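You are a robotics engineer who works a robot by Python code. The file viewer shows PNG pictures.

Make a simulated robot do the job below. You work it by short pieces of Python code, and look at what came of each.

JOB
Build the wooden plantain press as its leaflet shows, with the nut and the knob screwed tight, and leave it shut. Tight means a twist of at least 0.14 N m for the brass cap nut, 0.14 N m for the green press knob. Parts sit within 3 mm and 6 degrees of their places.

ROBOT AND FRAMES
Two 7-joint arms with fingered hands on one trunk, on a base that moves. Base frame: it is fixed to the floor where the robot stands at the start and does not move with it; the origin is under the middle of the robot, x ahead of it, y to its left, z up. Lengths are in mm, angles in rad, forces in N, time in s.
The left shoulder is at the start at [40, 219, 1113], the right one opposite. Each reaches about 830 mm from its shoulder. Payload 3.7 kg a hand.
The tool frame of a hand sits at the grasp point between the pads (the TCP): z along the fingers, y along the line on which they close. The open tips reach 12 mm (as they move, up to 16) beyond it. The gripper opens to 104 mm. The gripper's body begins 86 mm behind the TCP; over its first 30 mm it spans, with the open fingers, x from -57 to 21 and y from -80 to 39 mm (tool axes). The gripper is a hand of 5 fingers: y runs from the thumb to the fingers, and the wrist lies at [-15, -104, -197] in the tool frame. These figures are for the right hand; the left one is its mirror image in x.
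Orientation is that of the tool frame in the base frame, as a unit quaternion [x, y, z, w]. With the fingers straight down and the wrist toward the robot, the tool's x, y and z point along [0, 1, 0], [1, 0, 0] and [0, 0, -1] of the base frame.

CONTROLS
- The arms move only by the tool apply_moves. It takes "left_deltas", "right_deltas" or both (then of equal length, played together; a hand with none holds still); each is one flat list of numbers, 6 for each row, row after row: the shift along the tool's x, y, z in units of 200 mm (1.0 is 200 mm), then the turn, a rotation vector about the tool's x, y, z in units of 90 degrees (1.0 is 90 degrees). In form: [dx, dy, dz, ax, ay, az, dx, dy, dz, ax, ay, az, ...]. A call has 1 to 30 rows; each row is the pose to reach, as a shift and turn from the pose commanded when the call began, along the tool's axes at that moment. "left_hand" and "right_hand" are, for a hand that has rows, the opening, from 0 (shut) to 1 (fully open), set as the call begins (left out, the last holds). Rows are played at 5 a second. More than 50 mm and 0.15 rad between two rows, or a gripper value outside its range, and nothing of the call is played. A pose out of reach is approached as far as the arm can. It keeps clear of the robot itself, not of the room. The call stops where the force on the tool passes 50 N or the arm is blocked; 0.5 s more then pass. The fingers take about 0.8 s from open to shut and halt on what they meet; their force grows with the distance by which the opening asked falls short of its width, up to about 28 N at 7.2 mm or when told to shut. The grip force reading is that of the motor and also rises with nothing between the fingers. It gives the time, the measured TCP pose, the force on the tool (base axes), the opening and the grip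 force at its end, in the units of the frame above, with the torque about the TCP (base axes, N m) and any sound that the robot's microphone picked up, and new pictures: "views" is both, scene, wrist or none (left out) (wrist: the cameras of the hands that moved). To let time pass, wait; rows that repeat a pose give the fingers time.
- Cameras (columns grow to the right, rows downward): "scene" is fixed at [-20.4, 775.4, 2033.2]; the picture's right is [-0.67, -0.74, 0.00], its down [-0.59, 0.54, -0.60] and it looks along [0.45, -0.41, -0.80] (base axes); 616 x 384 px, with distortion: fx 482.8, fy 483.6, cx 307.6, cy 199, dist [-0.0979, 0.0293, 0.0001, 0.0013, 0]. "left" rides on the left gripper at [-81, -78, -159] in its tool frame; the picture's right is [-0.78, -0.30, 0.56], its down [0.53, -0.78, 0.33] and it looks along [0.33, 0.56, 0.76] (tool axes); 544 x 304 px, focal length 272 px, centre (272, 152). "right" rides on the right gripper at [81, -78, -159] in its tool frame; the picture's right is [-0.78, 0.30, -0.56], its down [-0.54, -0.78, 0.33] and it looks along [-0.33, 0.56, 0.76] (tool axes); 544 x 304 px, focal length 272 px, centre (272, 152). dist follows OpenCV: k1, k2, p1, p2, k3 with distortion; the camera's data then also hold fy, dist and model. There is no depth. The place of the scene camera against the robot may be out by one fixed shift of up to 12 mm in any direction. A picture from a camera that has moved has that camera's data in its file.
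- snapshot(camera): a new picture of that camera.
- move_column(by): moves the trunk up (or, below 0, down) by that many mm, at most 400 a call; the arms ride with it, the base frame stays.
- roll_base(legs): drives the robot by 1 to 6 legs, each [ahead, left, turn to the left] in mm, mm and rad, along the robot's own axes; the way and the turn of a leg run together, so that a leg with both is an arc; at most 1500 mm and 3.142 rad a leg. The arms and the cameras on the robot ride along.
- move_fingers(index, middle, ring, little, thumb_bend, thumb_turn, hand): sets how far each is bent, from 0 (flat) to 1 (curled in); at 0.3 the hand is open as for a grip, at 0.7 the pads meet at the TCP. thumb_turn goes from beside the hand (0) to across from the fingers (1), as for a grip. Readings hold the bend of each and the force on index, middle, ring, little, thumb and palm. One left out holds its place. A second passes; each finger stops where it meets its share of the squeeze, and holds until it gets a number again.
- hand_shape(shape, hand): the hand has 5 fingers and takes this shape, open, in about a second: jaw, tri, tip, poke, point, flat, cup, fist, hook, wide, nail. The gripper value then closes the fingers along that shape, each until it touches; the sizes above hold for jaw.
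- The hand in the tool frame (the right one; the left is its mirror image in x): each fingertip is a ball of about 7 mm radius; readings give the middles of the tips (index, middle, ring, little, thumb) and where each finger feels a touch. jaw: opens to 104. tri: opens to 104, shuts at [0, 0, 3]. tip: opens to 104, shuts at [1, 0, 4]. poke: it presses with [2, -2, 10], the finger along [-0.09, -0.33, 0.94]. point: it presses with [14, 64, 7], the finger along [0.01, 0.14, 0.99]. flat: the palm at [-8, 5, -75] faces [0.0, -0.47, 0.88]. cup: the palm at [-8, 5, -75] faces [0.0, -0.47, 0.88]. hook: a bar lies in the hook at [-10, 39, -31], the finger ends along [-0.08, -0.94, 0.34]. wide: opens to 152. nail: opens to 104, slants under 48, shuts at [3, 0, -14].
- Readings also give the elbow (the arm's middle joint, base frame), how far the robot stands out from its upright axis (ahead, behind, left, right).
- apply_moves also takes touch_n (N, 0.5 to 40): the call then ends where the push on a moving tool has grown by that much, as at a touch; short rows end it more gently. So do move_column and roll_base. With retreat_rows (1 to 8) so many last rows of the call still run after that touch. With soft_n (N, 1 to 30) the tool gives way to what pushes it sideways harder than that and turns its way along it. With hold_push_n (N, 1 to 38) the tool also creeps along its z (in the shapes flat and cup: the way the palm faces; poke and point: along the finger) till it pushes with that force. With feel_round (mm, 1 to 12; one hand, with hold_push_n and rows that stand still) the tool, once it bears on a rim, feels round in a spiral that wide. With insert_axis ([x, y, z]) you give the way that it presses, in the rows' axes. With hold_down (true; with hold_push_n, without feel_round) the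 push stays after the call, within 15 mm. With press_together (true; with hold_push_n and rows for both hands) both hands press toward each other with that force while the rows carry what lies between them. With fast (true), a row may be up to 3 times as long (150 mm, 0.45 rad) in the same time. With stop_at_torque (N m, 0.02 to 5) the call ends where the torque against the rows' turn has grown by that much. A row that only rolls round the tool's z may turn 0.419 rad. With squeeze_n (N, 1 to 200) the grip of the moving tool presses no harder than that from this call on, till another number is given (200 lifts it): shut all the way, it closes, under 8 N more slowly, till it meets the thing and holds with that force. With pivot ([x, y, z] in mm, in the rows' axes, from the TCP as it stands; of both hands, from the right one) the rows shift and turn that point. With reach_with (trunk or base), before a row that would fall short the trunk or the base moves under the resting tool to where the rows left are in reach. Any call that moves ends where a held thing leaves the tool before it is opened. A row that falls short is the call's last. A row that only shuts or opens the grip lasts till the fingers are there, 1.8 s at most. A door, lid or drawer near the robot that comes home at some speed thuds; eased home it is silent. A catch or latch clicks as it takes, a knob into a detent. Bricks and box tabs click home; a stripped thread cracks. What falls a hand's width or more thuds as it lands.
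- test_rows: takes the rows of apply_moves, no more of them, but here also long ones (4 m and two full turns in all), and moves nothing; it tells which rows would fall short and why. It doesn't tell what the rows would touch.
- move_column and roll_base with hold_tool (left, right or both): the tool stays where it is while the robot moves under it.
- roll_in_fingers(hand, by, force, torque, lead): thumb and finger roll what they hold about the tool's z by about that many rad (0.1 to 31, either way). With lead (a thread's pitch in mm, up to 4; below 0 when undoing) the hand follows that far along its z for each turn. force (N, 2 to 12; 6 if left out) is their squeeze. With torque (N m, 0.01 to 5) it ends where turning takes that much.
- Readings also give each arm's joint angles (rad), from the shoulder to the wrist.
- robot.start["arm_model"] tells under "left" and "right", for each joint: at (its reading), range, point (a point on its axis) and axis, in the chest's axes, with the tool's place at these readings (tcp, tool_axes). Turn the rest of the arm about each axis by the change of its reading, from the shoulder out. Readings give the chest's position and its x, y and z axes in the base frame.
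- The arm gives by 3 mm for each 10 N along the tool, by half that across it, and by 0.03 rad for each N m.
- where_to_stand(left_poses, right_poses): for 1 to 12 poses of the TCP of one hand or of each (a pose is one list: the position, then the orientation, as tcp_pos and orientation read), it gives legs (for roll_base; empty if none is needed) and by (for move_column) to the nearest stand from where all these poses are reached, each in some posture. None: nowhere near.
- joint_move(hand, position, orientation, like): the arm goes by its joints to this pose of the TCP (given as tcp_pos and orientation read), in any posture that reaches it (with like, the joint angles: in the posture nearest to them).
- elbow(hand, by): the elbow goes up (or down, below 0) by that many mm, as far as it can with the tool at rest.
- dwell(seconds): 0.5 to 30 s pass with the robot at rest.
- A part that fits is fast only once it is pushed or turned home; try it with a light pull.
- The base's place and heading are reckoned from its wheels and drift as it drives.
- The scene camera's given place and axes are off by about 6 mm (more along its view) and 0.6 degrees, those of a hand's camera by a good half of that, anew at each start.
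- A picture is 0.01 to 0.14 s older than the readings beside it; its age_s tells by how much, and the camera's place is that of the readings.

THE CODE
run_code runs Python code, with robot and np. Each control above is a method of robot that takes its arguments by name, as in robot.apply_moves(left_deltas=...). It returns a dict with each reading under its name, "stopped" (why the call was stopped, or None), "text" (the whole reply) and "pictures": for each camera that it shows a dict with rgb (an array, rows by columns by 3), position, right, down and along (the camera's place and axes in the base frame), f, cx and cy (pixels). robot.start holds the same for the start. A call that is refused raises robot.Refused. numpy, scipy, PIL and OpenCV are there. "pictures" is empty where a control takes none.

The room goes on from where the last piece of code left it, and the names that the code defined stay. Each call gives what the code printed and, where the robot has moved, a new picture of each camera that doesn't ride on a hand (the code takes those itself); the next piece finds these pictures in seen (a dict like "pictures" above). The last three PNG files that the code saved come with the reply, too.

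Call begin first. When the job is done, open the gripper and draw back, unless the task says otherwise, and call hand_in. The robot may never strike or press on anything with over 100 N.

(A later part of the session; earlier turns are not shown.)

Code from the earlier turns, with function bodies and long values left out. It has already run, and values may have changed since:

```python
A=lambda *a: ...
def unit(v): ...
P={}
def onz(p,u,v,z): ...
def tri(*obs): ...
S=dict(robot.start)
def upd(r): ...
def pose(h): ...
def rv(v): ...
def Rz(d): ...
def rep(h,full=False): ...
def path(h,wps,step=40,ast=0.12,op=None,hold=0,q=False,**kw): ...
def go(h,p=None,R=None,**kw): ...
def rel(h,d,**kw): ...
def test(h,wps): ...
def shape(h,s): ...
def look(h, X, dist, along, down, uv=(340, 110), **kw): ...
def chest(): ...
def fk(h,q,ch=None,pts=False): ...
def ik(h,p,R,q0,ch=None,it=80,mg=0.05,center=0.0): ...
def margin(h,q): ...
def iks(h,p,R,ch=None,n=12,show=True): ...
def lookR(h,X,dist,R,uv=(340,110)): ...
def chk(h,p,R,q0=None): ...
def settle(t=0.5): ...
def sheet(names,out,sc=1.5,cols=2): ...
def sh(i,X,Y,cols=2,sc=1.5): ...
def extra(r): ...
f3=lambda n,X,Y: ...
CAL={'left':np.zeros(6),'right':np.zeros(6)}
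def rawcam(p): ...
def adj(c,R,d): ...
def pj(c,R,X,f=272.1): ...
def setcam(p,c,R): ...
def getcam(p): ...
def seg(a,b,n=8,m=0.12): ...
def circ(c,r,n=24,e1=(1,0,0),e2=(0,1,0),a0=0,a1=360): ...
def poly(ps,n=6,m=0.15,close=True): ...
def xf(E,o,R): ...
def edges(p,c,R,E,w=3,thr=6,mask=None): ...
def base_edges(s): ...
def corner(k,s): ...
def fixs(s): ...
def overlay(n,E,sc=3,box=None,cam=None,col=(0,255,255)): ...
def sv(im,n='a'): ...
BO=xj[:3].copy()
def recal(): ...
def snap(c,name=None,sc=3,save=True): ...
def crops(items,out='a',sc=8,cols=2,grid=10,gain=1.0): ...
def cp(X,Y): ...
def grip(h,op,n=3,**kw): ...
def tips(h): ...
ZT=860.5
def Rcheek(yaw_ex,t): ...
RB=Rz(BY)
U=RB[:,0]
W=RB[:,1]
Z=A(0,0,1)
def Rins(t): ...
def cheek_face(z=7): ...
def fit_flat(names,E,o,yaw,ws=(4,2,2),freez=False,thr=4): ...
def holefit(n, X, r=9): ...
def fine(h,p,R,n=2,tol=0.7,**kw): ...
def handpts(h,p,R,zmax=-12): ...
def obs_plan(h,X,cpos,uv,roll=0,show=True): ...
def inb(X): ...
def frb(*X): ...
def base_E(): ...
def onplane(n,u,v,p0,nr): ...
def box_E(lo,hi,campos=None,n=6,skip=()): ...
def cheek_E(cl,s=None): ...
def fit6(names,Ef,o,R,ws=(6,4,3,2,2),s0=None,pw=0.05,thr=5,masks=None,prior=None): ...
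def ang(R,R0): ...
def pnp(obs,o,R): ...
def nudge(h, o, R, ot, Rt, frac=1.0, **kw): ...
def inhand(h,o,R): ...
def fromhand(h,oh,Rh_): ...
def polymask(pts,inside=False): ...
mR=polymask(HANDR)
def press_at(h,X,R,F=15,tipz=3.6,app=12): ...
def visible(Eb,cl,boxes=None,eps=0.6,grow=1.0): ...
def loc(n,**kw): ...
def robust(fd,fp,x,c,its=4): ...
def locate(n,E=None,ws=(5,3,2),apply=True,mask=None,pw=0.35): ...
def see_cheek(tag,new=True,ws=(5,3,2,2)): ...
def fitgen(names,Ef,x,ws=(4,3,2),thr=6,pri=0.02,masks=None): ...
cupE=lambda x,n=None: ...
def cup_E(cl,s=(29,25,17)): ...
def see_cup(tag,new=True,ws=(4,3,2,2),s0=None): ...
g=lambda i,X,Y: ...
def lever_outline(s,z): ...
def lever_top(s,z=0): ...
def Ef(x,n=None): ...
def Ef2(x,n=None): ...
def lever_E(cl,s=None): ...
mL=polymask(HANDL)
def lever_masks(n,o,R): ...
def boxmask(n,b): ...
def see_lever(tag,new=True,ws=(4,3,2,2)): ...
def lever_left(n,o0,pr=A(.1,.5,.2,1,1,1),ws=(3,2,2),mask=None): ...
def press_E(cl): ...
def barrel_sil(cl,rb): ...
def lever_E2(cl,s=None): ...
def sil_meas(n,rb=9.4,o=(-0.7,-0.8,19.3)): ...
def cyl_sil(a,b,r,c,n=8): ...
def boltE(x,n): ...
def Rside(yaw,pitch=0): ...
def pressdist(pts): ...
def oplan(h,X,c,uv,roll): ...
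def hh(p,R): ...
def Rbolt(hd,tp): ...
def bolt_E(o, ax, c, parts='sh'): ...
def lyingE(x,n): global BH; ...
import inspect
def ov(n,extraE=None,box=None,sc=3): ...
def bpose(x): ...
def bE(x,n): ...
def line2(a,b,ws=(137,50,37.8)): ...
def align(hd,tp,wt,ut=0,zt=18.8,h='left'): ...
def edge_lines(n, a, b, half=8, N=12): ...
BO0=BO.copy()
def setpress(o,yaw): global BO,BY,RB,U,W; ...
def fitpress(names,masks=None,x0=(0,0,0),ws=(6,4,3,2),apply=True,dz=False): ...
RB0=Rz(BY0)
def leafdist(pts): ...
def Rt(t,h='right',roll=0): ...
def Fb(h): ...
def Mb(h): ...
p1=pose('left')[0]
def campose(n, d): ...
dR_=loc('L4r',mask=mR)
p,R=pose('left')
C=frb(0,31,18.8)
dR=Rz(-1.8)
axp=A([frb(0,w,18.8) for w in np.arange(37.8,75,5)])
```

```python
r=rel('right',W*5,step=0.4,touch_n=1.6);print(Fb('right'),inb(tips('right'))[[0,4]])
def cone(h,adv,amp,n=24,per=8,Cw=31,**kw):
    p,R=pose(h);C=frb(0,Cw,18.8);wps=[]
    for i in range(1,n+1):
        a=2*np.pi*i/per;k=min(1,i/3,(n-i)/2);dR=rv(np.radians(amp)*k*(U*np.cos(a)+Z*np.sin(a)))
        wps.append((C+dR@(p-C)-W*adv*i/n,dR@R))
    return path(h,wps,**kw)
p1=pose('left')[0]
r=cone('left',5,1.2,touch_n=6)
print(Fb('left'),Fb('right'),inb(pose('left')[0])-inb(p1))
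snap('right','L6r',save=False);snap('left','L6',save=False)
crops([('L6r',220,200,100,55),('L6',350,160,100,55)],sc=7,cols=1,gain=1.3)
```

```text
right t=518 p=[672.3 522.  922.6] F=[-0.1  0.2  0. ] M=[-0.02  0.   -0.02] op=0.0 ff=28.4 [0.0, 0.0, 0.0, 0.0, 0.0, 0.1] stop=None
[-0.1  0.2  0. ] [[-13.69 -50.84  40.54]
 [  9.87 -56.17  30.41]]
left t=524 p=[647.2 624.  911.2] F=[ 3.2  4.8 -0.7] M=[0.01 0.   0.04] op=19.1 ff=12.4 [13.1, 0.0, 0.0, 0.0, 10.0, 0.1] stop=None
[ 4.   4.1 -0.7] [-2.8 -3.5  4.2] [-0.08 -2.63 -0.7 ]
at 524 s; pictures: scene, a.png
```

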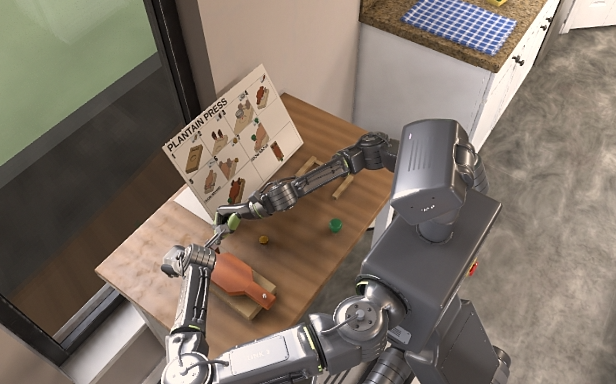

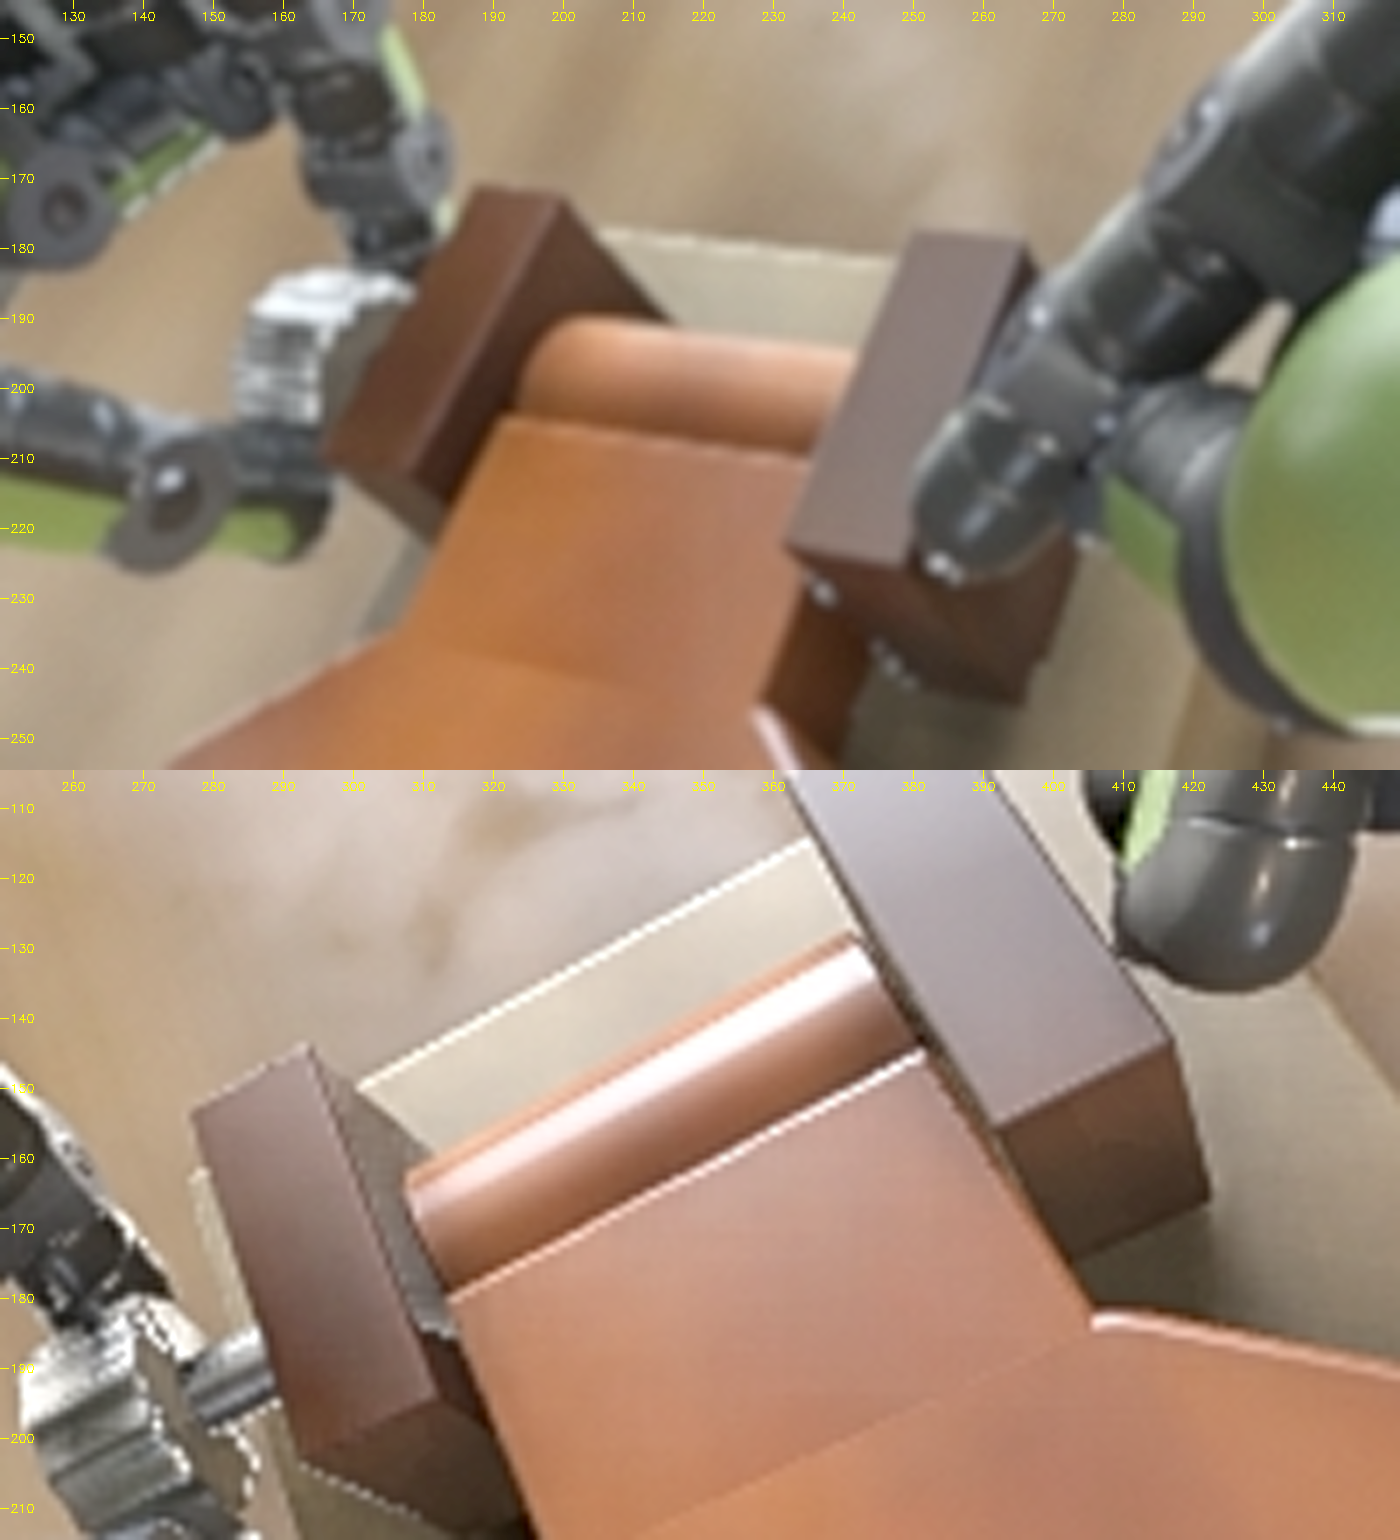

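```python
rel('left',W*1.5,hold=1)
rel('right',-W*25+Z*10,step=10,hold=1);print(Fb('left'),Fb('right'))
grip('right',0.3,4)
shape('right','poke');rep('right',True)
fd=unit(A(-0.09,-0.33,0.94))
def Rpoke(pitch,h='right'):
    s=1 if h=='right' else -1
    f=unit(A(-0.09*s,-0.33,0.94));d=s*W*np.cos(np.radians(pitch))-Z*np.sin(np.radians(pitch))
    y=unit(A(0,1,0)-f*f[1]);return np.stack([d,U,np.cross(d,U)],1)@np.stack([f,y,np.cross(f,y)],1).T
Rp=Rpoke(28);print((RB.T@Rp).round(2))
p=frb(0,-62,35)-Rp@A(2,-2,3);chk('right',p,Rp);hp=handpts('right',p,Rp);print(leafdist(hp),inb(hp)[:,2].min(),inb(hp[-2:]))
```

```text
left t=526 p=[647.1 624.3 911.2] F=[ 1.1  4.1 -0.8] M=[0.03 0.   0.01] op=19.2 ff=12.8 [12.7, 0.1, 0.0, 0.0, 10.3, 0.0] stop=None
right t=527 p=[675.4 497.1 931.8] F=[-0.3 -1.1  1.1] M=[0.01 0.04 0.  ] op=0.0 ff=27.6 [0.0, 0.1, 0.1, 0.0, 0.0, 0.1] stop=None
[ 1.8  1.7 -0.7] [-0.5 -1.   1.1]
right t=531 p=[676.2 497.  932.1] F=[-0.4 -0.6  0.8] M=[-0.03  0.01 -0.02] op=0.3 ff=0.1 [0.0, 0.0, 0.0, 0.0, 0.0, 0.0] stop=None
  R cols [[-0.109, 0.562, 0.82], [0.982, 0.191, -0.001], [-0.157, 0.805, -0.572]] 
  q [1.056, 0.393, -1.401, 1.632, 0.447, -0.593, 1.922] elb [539.6, 23.0, 1049.8] 
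  tips [[2.3, -0.9, 2.8], [-9.0, -2.1, -44.2], [-25.4, -7.9, -48.7], [-38.0, -8.8, -55.1], [13.5, 1.1, -36.2]]
[[-0.03  0.94  0.33]
 [ 0.39 -0.29  0.87]
 [ 0.92  0.15 -0.36]]
  chk [675. 506. 924.] e 0.000 q [ 0.34  0.03 -0.73  1.64 -0.2  -0.54  1.66] m 0.43 elb [378.  96. 898.] wr [542. 331. 964.]
34.41425120495852 -6.743278824404455 [[-161.43 -213.78   74.95]
 [-127.43 -150.88  153.84]]
at 531 s; pictures: scene
```

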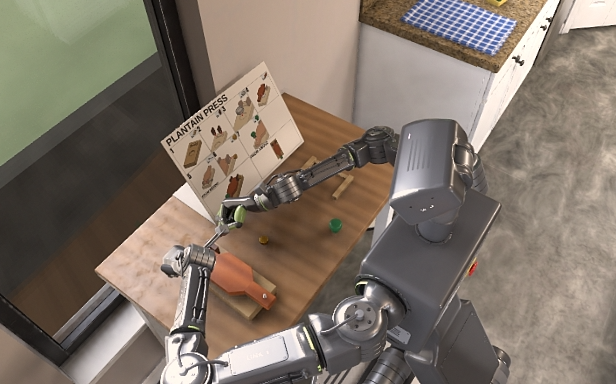

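```python
print([k for k in P if P[k]['rgb'].shape[1]==616])
snap('scene','S20',save=False);snap('right','L7r',save=False);snap('left','L7',save=False)
old=[k for k in P if P[k]['rgb'].shape[1]==616][0]
crops([(old,230,150,100,100),('S20',230,150,100,100)],sc=4,cols=2)
sheet(['L6r','L7r','L6','L7'],'b')
rep('right');rep('left');print(inb(pose('right')[0]))
```

```text
['scene0', 's1', 'scene']
right t=531 p=[676.2 497.  932.1] F=[-0.4 -0.6  0.8] M=[-0.03  0.01 -0.02] op=0.3 ff=0.1 [0.0, 0.0, 0.0, 0.0, 0.0, 0.0] stop=None
left t=531 p=[647.2 624.3 911.5] F=[ 0.7  2.9 -0.7] M=[ 0.01  0.03 -0.04] op=18.0 ff=11.7 [11.8, 0.0, 0.0, 0.1, 9.7, 0.0] stop=None
[  0.17 -74.82  42.76]
at 531 s; pictures: a.png, b.png
```

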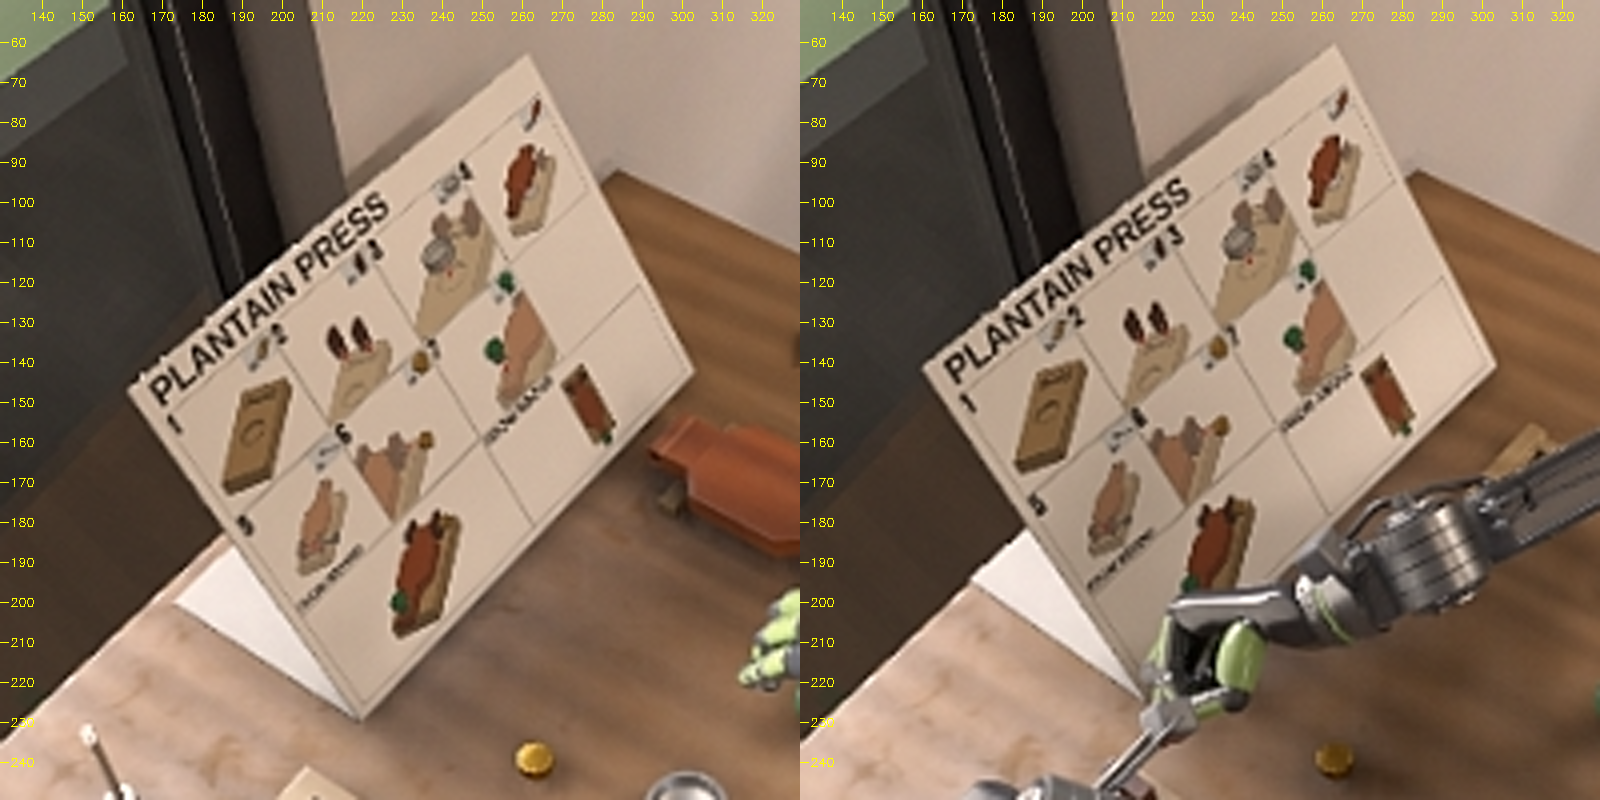

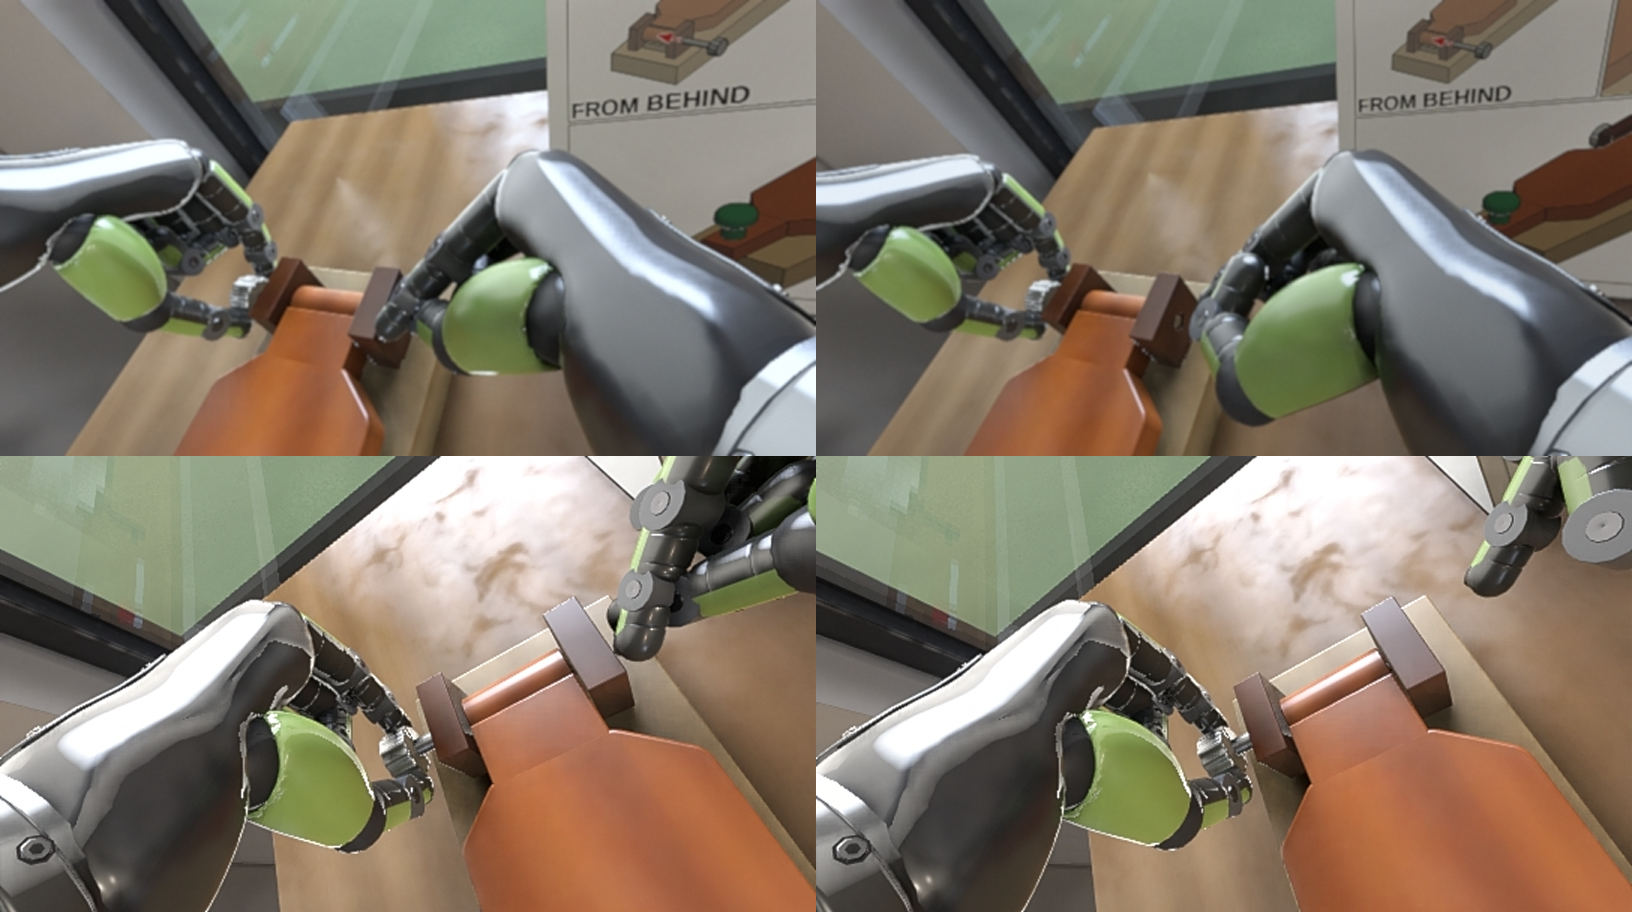

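```python
for a,b in (((173,200.5),(172,195)),((303,142.5),(303.6,141))):
    A0=onz('scene0',*a,ZT);B0=onz('S20',*b,ZT);print(((A0-BO0)@RB0).round(),((B0-BO0)@RB0).round(),(B0-A0).round(1))
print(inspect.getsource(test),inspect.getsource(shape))
def elb(h,by):
    r=upd(robot.elbow(hand=h,by=by));extra(r);print('elbow',S[h+'_elbow'],S[h+'_joint angles'])
Rp=Rpoke(33)
p=frb(0,-66,40)-Rp@A(2,-2,3);test('right',[(p,Rp)]);hp=handpts('right',p,Rp);print(leafdist(hp),inb(hp)[:,2].min(),inb(hp[-2:]))
```

```text
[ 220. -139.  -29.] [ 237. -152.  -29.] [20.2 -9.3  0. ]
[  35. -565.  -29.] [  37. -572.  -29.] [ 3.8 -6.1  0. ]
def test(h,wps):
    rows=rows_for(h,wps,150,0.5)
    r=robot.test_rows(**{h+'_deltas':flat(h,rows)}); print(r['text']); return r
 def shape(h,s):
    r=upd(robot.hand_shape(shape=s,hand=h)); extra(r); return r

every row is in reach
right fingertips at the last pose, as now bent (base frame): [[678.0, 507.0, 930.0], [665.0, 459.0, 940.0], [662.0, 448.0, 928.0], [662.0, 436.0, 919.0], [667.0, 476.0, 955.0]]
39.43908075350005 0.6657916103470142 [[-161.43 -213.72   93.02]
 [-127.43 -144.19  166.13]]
at 531 s; pictures: scene
```

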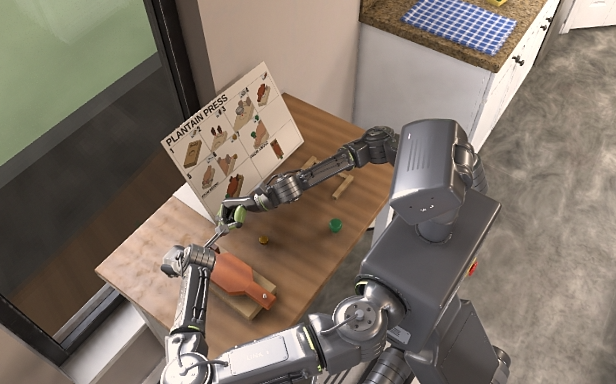

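```python
go('right',p,Rp,step=10,ast=0.08,hold=2);rep('right',True)
snap('right','L8r',save=False);snap('left','L8',save=False)
campose('L8',(-1.3,0.2,1.0))
fitpress(['L8'],{'L8':mL},(0,-2,-1))
dR_=loc('L8r',mask=mR);dL_=loc('L8',mask=mL)
print(inb(tips('right'))[[0,4]]-dR_, Fb('left'))
sv(ov('L8r',tips('right')[[0]]-RB@dR_),'a');sv(ov('L8',tips('right')[[0]]-RB@dR_),'b')
```

```text
right t=532 p=[676.4 503.1 930. ] F=[-0.1 -0.5  0.5] M=[-0.01  0.04  0.03] op=0.3 ff=0.1 [0.0, 0.0, 0.0, 0.0, 0.0, 0.1] stop=None
right t=532 p=[676.4 503.1 930. ] F=[-0.1 -0.5  0.5] M=[-0.01  0.04  0.03] op=0.3 ff=0.1 [0.0, 0.0, 0.0, 0.0, 0.0, 0.1] stop=None
  R cols [[-0.116, 0.454, 0.884], [0.979, -0.099, 0.179], [0.168, 0.886, -0.433]] 
  q [0.677, 0.267, -1.162, 1.693, -0.309, -0.754, 2.208] elb [469.3, 46.0, 957.1] 
  tips [[2.5, 0.4, 2.9], [-8.9, -2.8, -47.1], [-24.5, -9.0, -55.5], [-36.6, -9.5, -61.0], [6.3, -3.2, -41.5]]
fitgen [-0.88 -3.4  -2.25] med 0.44 inl 96/141
press [662.14 567.03 889.34] 9.759919767492274
locate L8r [-1.73 -0.52 -0.45  1.18  1.96  0.46] med 0.51 inl 52/105 origin shift [-1.01 -0.02 -1.18]
locate L8 [-0.45  0.76  0.33  2.56  0.67 -0.32] med 0.27 inl 91/143 origin shift [-0.91  0.33 -0.12]
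[[  5.43 -61.9   42.87]
 [-12.16 -96.66  64.8 ]] [ 1.7  1.9 -0.3]
at 533 s; pictures: scene, a.png, b.png
```

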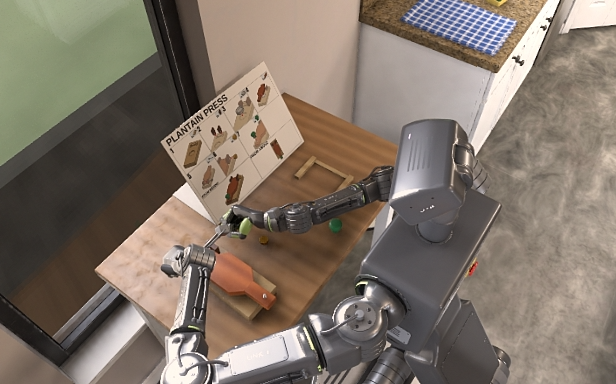

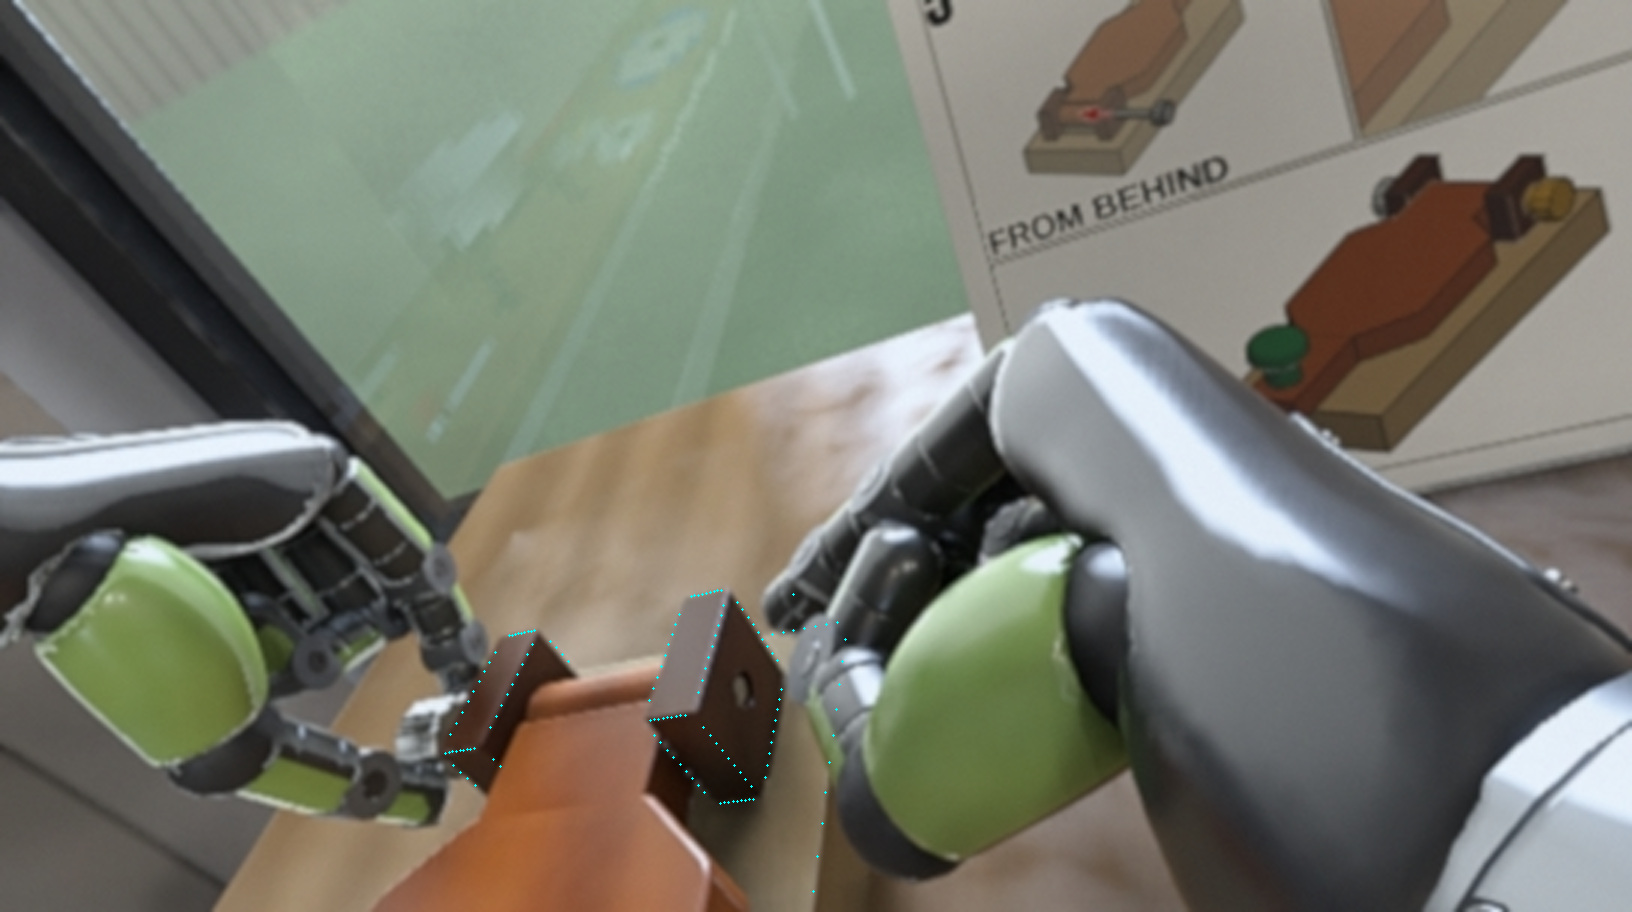

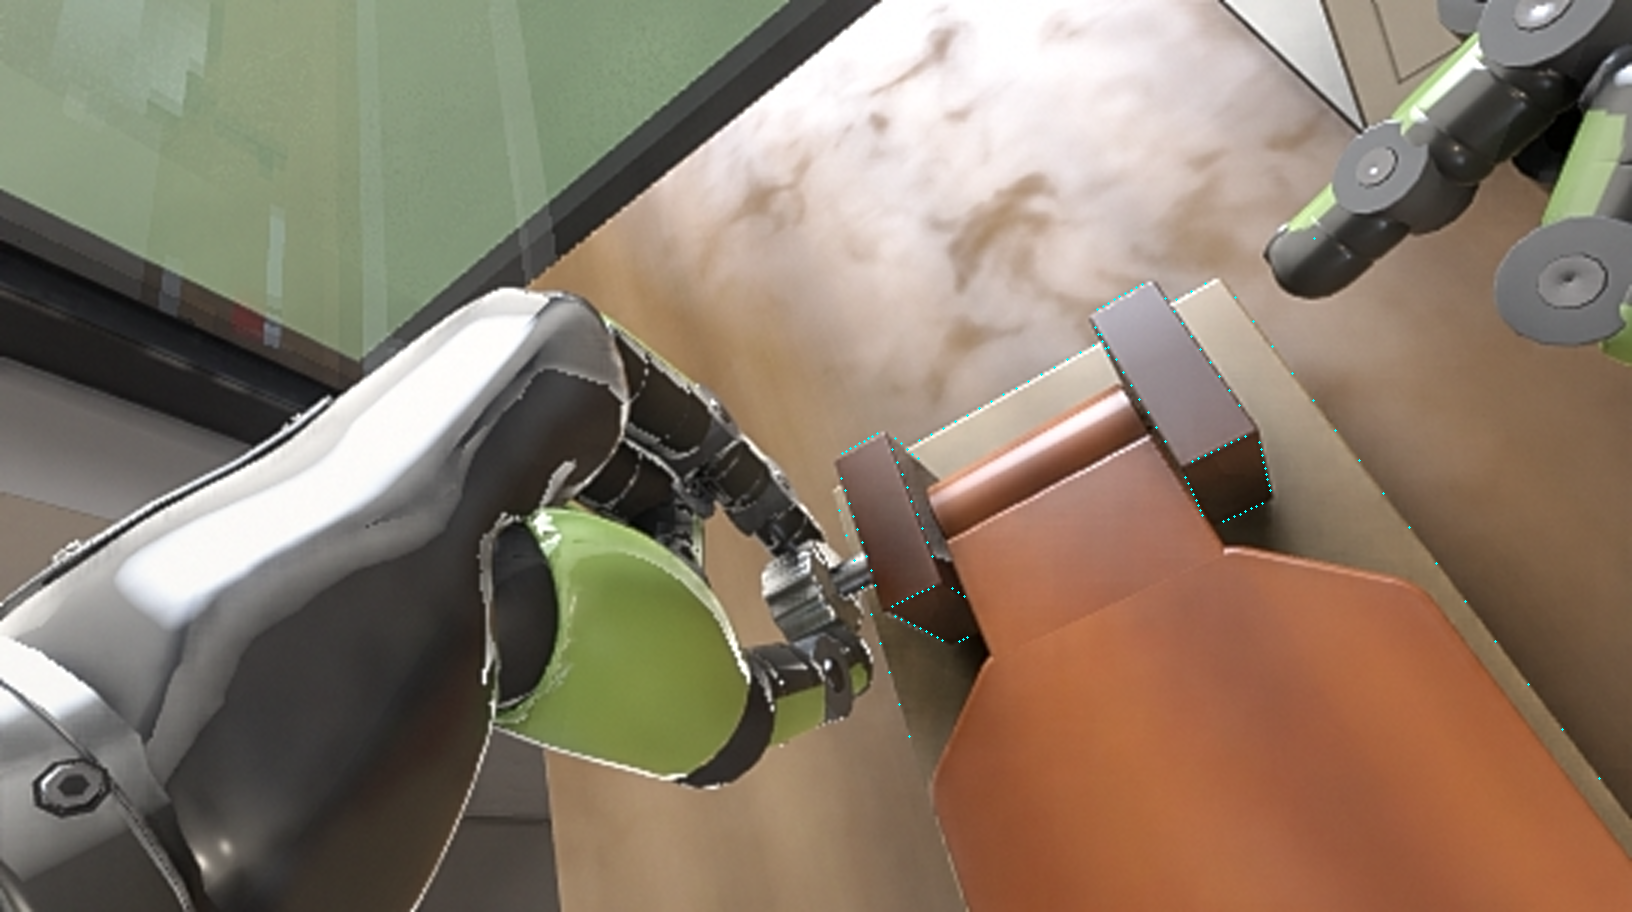

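```python
X,e=tri(f3('L8',1316,254),f3('L8r',792,600));print(inb(X),e)
off=inb(X)-inb(tips('right'))[0];print(off)
elb('right',80)
cur=inb(tips('right'))[0]+off;print(cur)
rel('right',RB@(A(0,-50,31.5)-cur),step=4,hold=2);rep('right',True)
snap('right','L9r',save=False);snap('left','L9',save=False)
dR_=loc('L9r',mask=mR);dL_=loc('L9',mask=mL)
t0=tips('right')[[0]]+RB@off
print(inb(t0))
crops([('L9r',240,220,100,55,t0),('L9',370,130,100,55,t0)],sc=7,cols=1,gain=1.3)
```

```text
[  3.87 -61.17  41.64] [0.68 0.68]
[-0.55  0.74 -0.05]
elbow [530.7, 40.0, 1030.2] [1.012, 0.332, -1.581, 1.689, -0.344, -0.867, 2.674]
[  4.16 -60.71  41.64]
right t=535 p=[669.2 513.9 917.8] F=[ 0.1 -0.1  0.3] M=[ 0.    0.01 -0.03] op=0.3 ff=0.1 [0.1, 0.1, 0.1, 0.0, 0.0, 0.0] stop=None
right t=535 p=[669.2 513.9 917.8] F=[ 0.1 -0.1  0.3] M=[ 0.    0.01 -0.03] op=0.3 ff=0.1 [0.1, 0.1, 0.1, 0.0, 0.0, 0.0] stop=None
  R cols [[-0.116, 0.454, 0.884], [0.979, -0.099, 0.179], [0.168, 0.886, -0.433]] 
  q [0.901, 0.295, -1.477, 1.658, -0.375, -0.836, 2.569] elb [513.8, 47.5, 997.3] 
  tips [[2.5, 0.4, 2.9], [-8.9, -2.8, -47.1], [-24.5, -9.0, -55.5], [-36.6, -9.5, -61.0], [6.3, -3.2, -41.5]]
locate L9r [-1.63 -0.65 -0.08  0.69  0.38  0.2 ] med 0.38 inl 56/98 origin shift [-0.64 -1.02 -1.38]
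locate L9 [-0.62  0.63  0.28  2.49  0.83  0.11] med 0.29 inl 83/140 origin shift [-0.89  0.29 -0.23]
[[ -1.4  -49.31  29.44]]
at 535 s; pictures: scene, a.png
```

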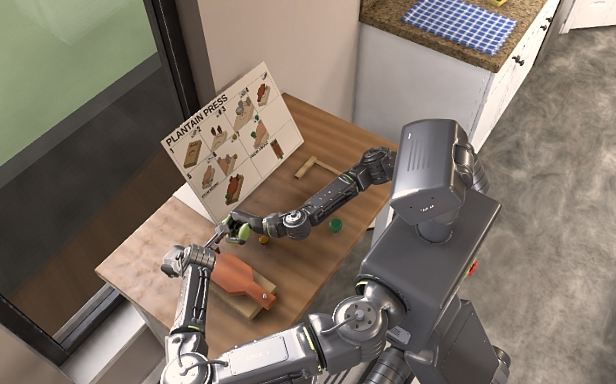

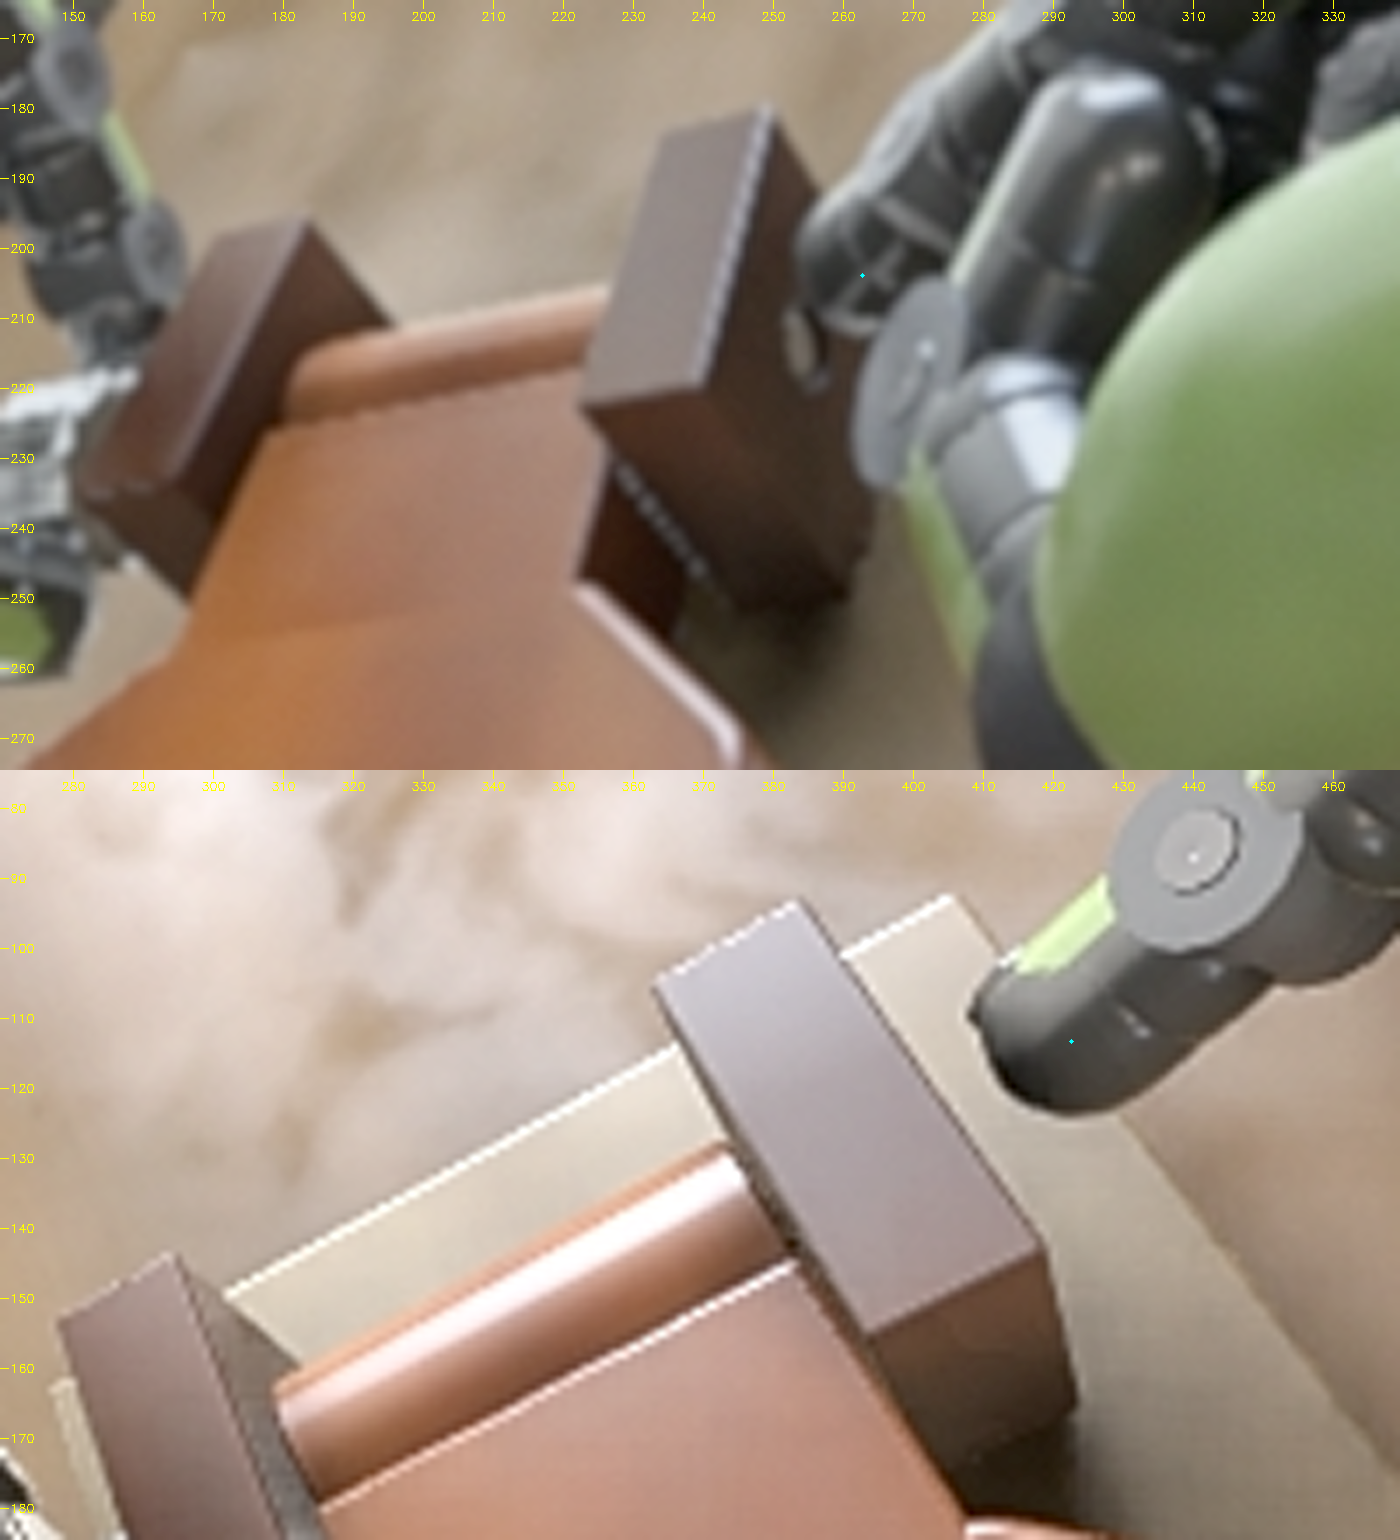

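```python
rel('right',Z*1.5+U*1,hold=1)
p,R=pose('left');C=frb(0,31,18.8);dR=Rz(-0.8)
go('left',C+dR@(p-C)+W*0.7,dR@R,step=0.5,ast=0.01,hold=2);print(Fb('left'),Mb('left'))
r=rel('right',W*6,step=0.5,touch_n=1.8);print(Fb('right'),Fb('left'),inb(tips('right'))[0]+off)
p1=pose('left')[0]
r=rel('left',-W*9,step=0.4,touch_n=10)
print(Fb('left'),Fb('right'),inb(pose('left')[0])-inb(p1),S['right_fingertips'][0],S['left_fingertips'])
snap('right','L10r',save=False);snap('left','L10',save=False)
crops([('L10r',220,220,100,55),('L10',350,150,100,55)],sc=7,cols=1,gain=1.3)
```

```text
right t=536 p=[671.3 513.9 920.6] F=[ 0.1  0.4 -0.1] M=[0.   0.   0.04] op=0.3 ff=0.1 [0.1, 0.1, 0.0, 0.1, 0.0, 0.0] stop=None
left t=537 p=[647.2 624.5 910.9] F=[-0.2  1.4  0. ] M=[-0.02  0.02 -0.06] op=18.0 ff=12.2 [11.4, 0.0, 0.0, 0.0, 10.7, 0.1] stop=None
[0.  1.4 0. ] [-0.02  0.02 -0.06]
   >> stopped in row 13 (right hand): the force on the tool changed by as much as was asked; the commanded pose now lies on the row's line, as far along as the tool got
right t=540 p=[668.8 518.3 919.8] F=[ 0.2 -1.   1.1] M=[0.01 0.04 0.01] op=0.3 ff=0.1 [1.2, 0.0, 0.0, 0.1, 0.0, 0.0] stop=stopped in row 13 (right hand): the force on the tool changed by as much as was asked; the commanded pose now lies on the row's line, as far along as the tool got
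[ 0.  -1.   1.1] [ 0.9  0.9 -0.6] [ -1.76 -45.03  31.14]
left t=545 p=[648.7 615.3 911.1] F=[ 0.7  2.4 -0.7] M=[0.01 0.   0.  ] op=17.0 ff=11.9 [8.9, 0.0, 0.0, 0.0, 7.9, 0.0] stop=None
[ 1.1  2.2 -0.7] [-2.5 -4.4  1.4] [-0.06 -9.22  0.2 ] [1.8, 0.9, 2.7] [[0.1, 13.8, 3.0], [8.5, -1.5, -58.8], [26.3, -3.0, -65.3], [37.4, -6.1, -70.8], [-1.1, -10.9, 1.6]]
at 545 s; pictures: scene, a.png
```

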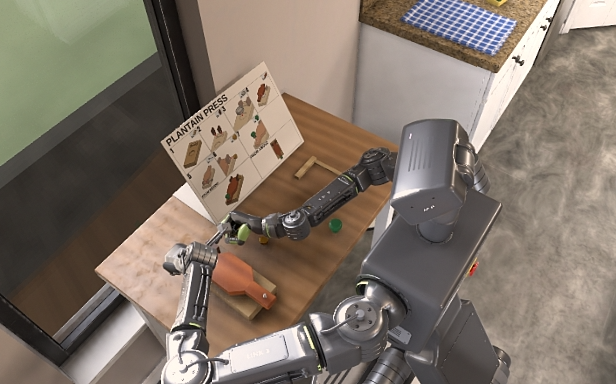

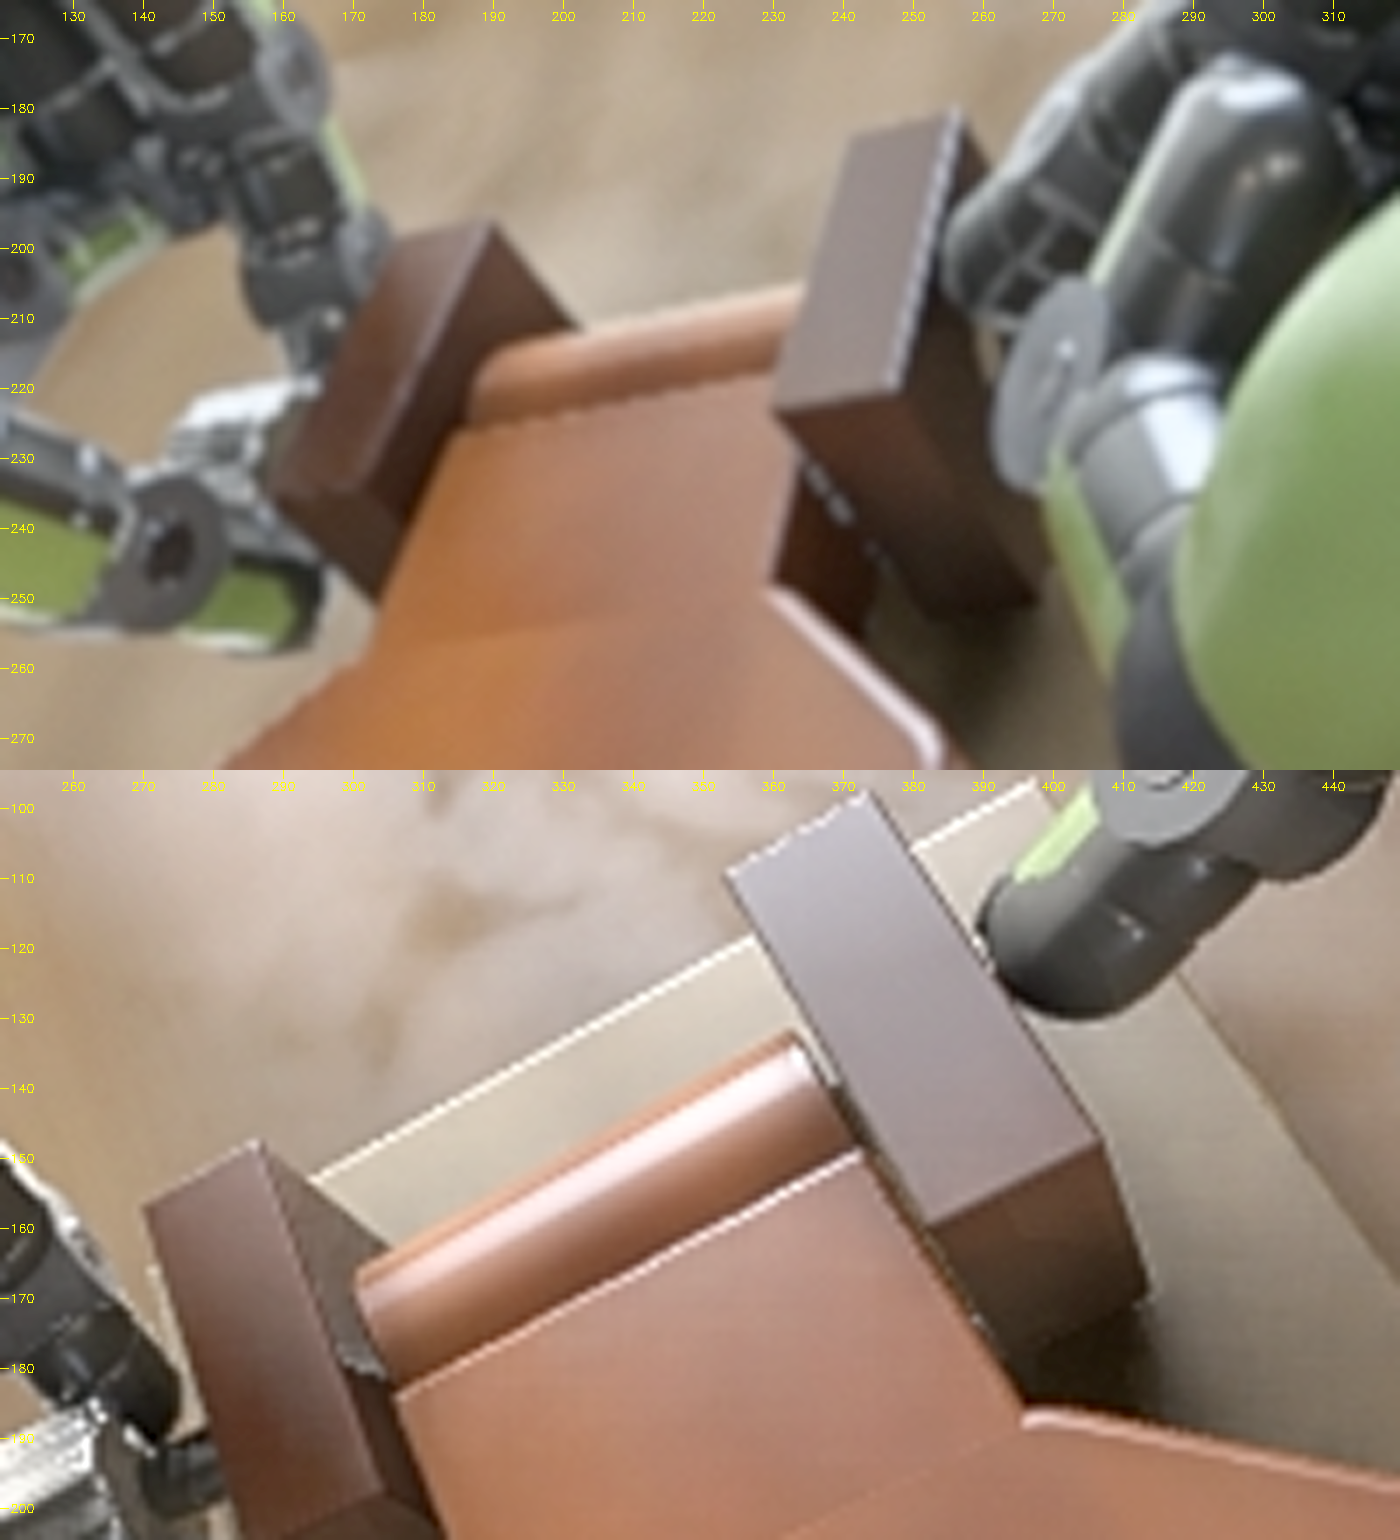

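```python
grip('left',0.33,4);rep('left')
rel('left',W*12+Z*25,step=8,hold=1)
rel('left',W*40+Z*25,step=15,hold=1)
snap('right','L11r',save=False);snap('left','L11',save=False)
dR_=loc('L11r',mask=mR);dL_=loc('L11',mask=mL)
print(Fb('right'))
sv(ov('L11'),'a');sv(ov('L11r'),'b')
```

```text
left t=547 p=[647.7 613.8 910.3] F=[-0.2  0.3 -0.4] M=[-0.03  0.02  0.03] op=35.0 ff=0.0 [0.0, 0.0, 0.0, 0.0, 0.0, 0.1] stop=None
left t=548 p=[646.9 627.2 937.5] F=[ 0.2  0.6 -0.2] M=[-0.02  0.01 -0.03] op=35.0 ff=0.0 [0.0, 0.1, 0.0, 0.0, 0.0, 0.1] stop=None
left t=550 p=[640.3 665.8 960.3] F=[ 0.5  0.6 -0.5] M=[-0.03  0.01 -0.01] op=35.0 ff=0.1 [0.0, 0.0, 0.0, 0.0, 0.0, 0.0] stop=None
locate L11r [-1.94  0.93  1.13  2.71  0.4  -0.83] med 0.39 inl 51/87 origin shift [-1.82 -1.69 -0.36]
locate L11 [-0.73 -1.16  0.99  1.12 -1.88  1.48] med 0.23 inl 110/149 origin shift [-2.6  -1.65 -0.2 ]
[ 0.  -0.4  0.1]
at 550 s; pictures: scene, a.png, b.png
```

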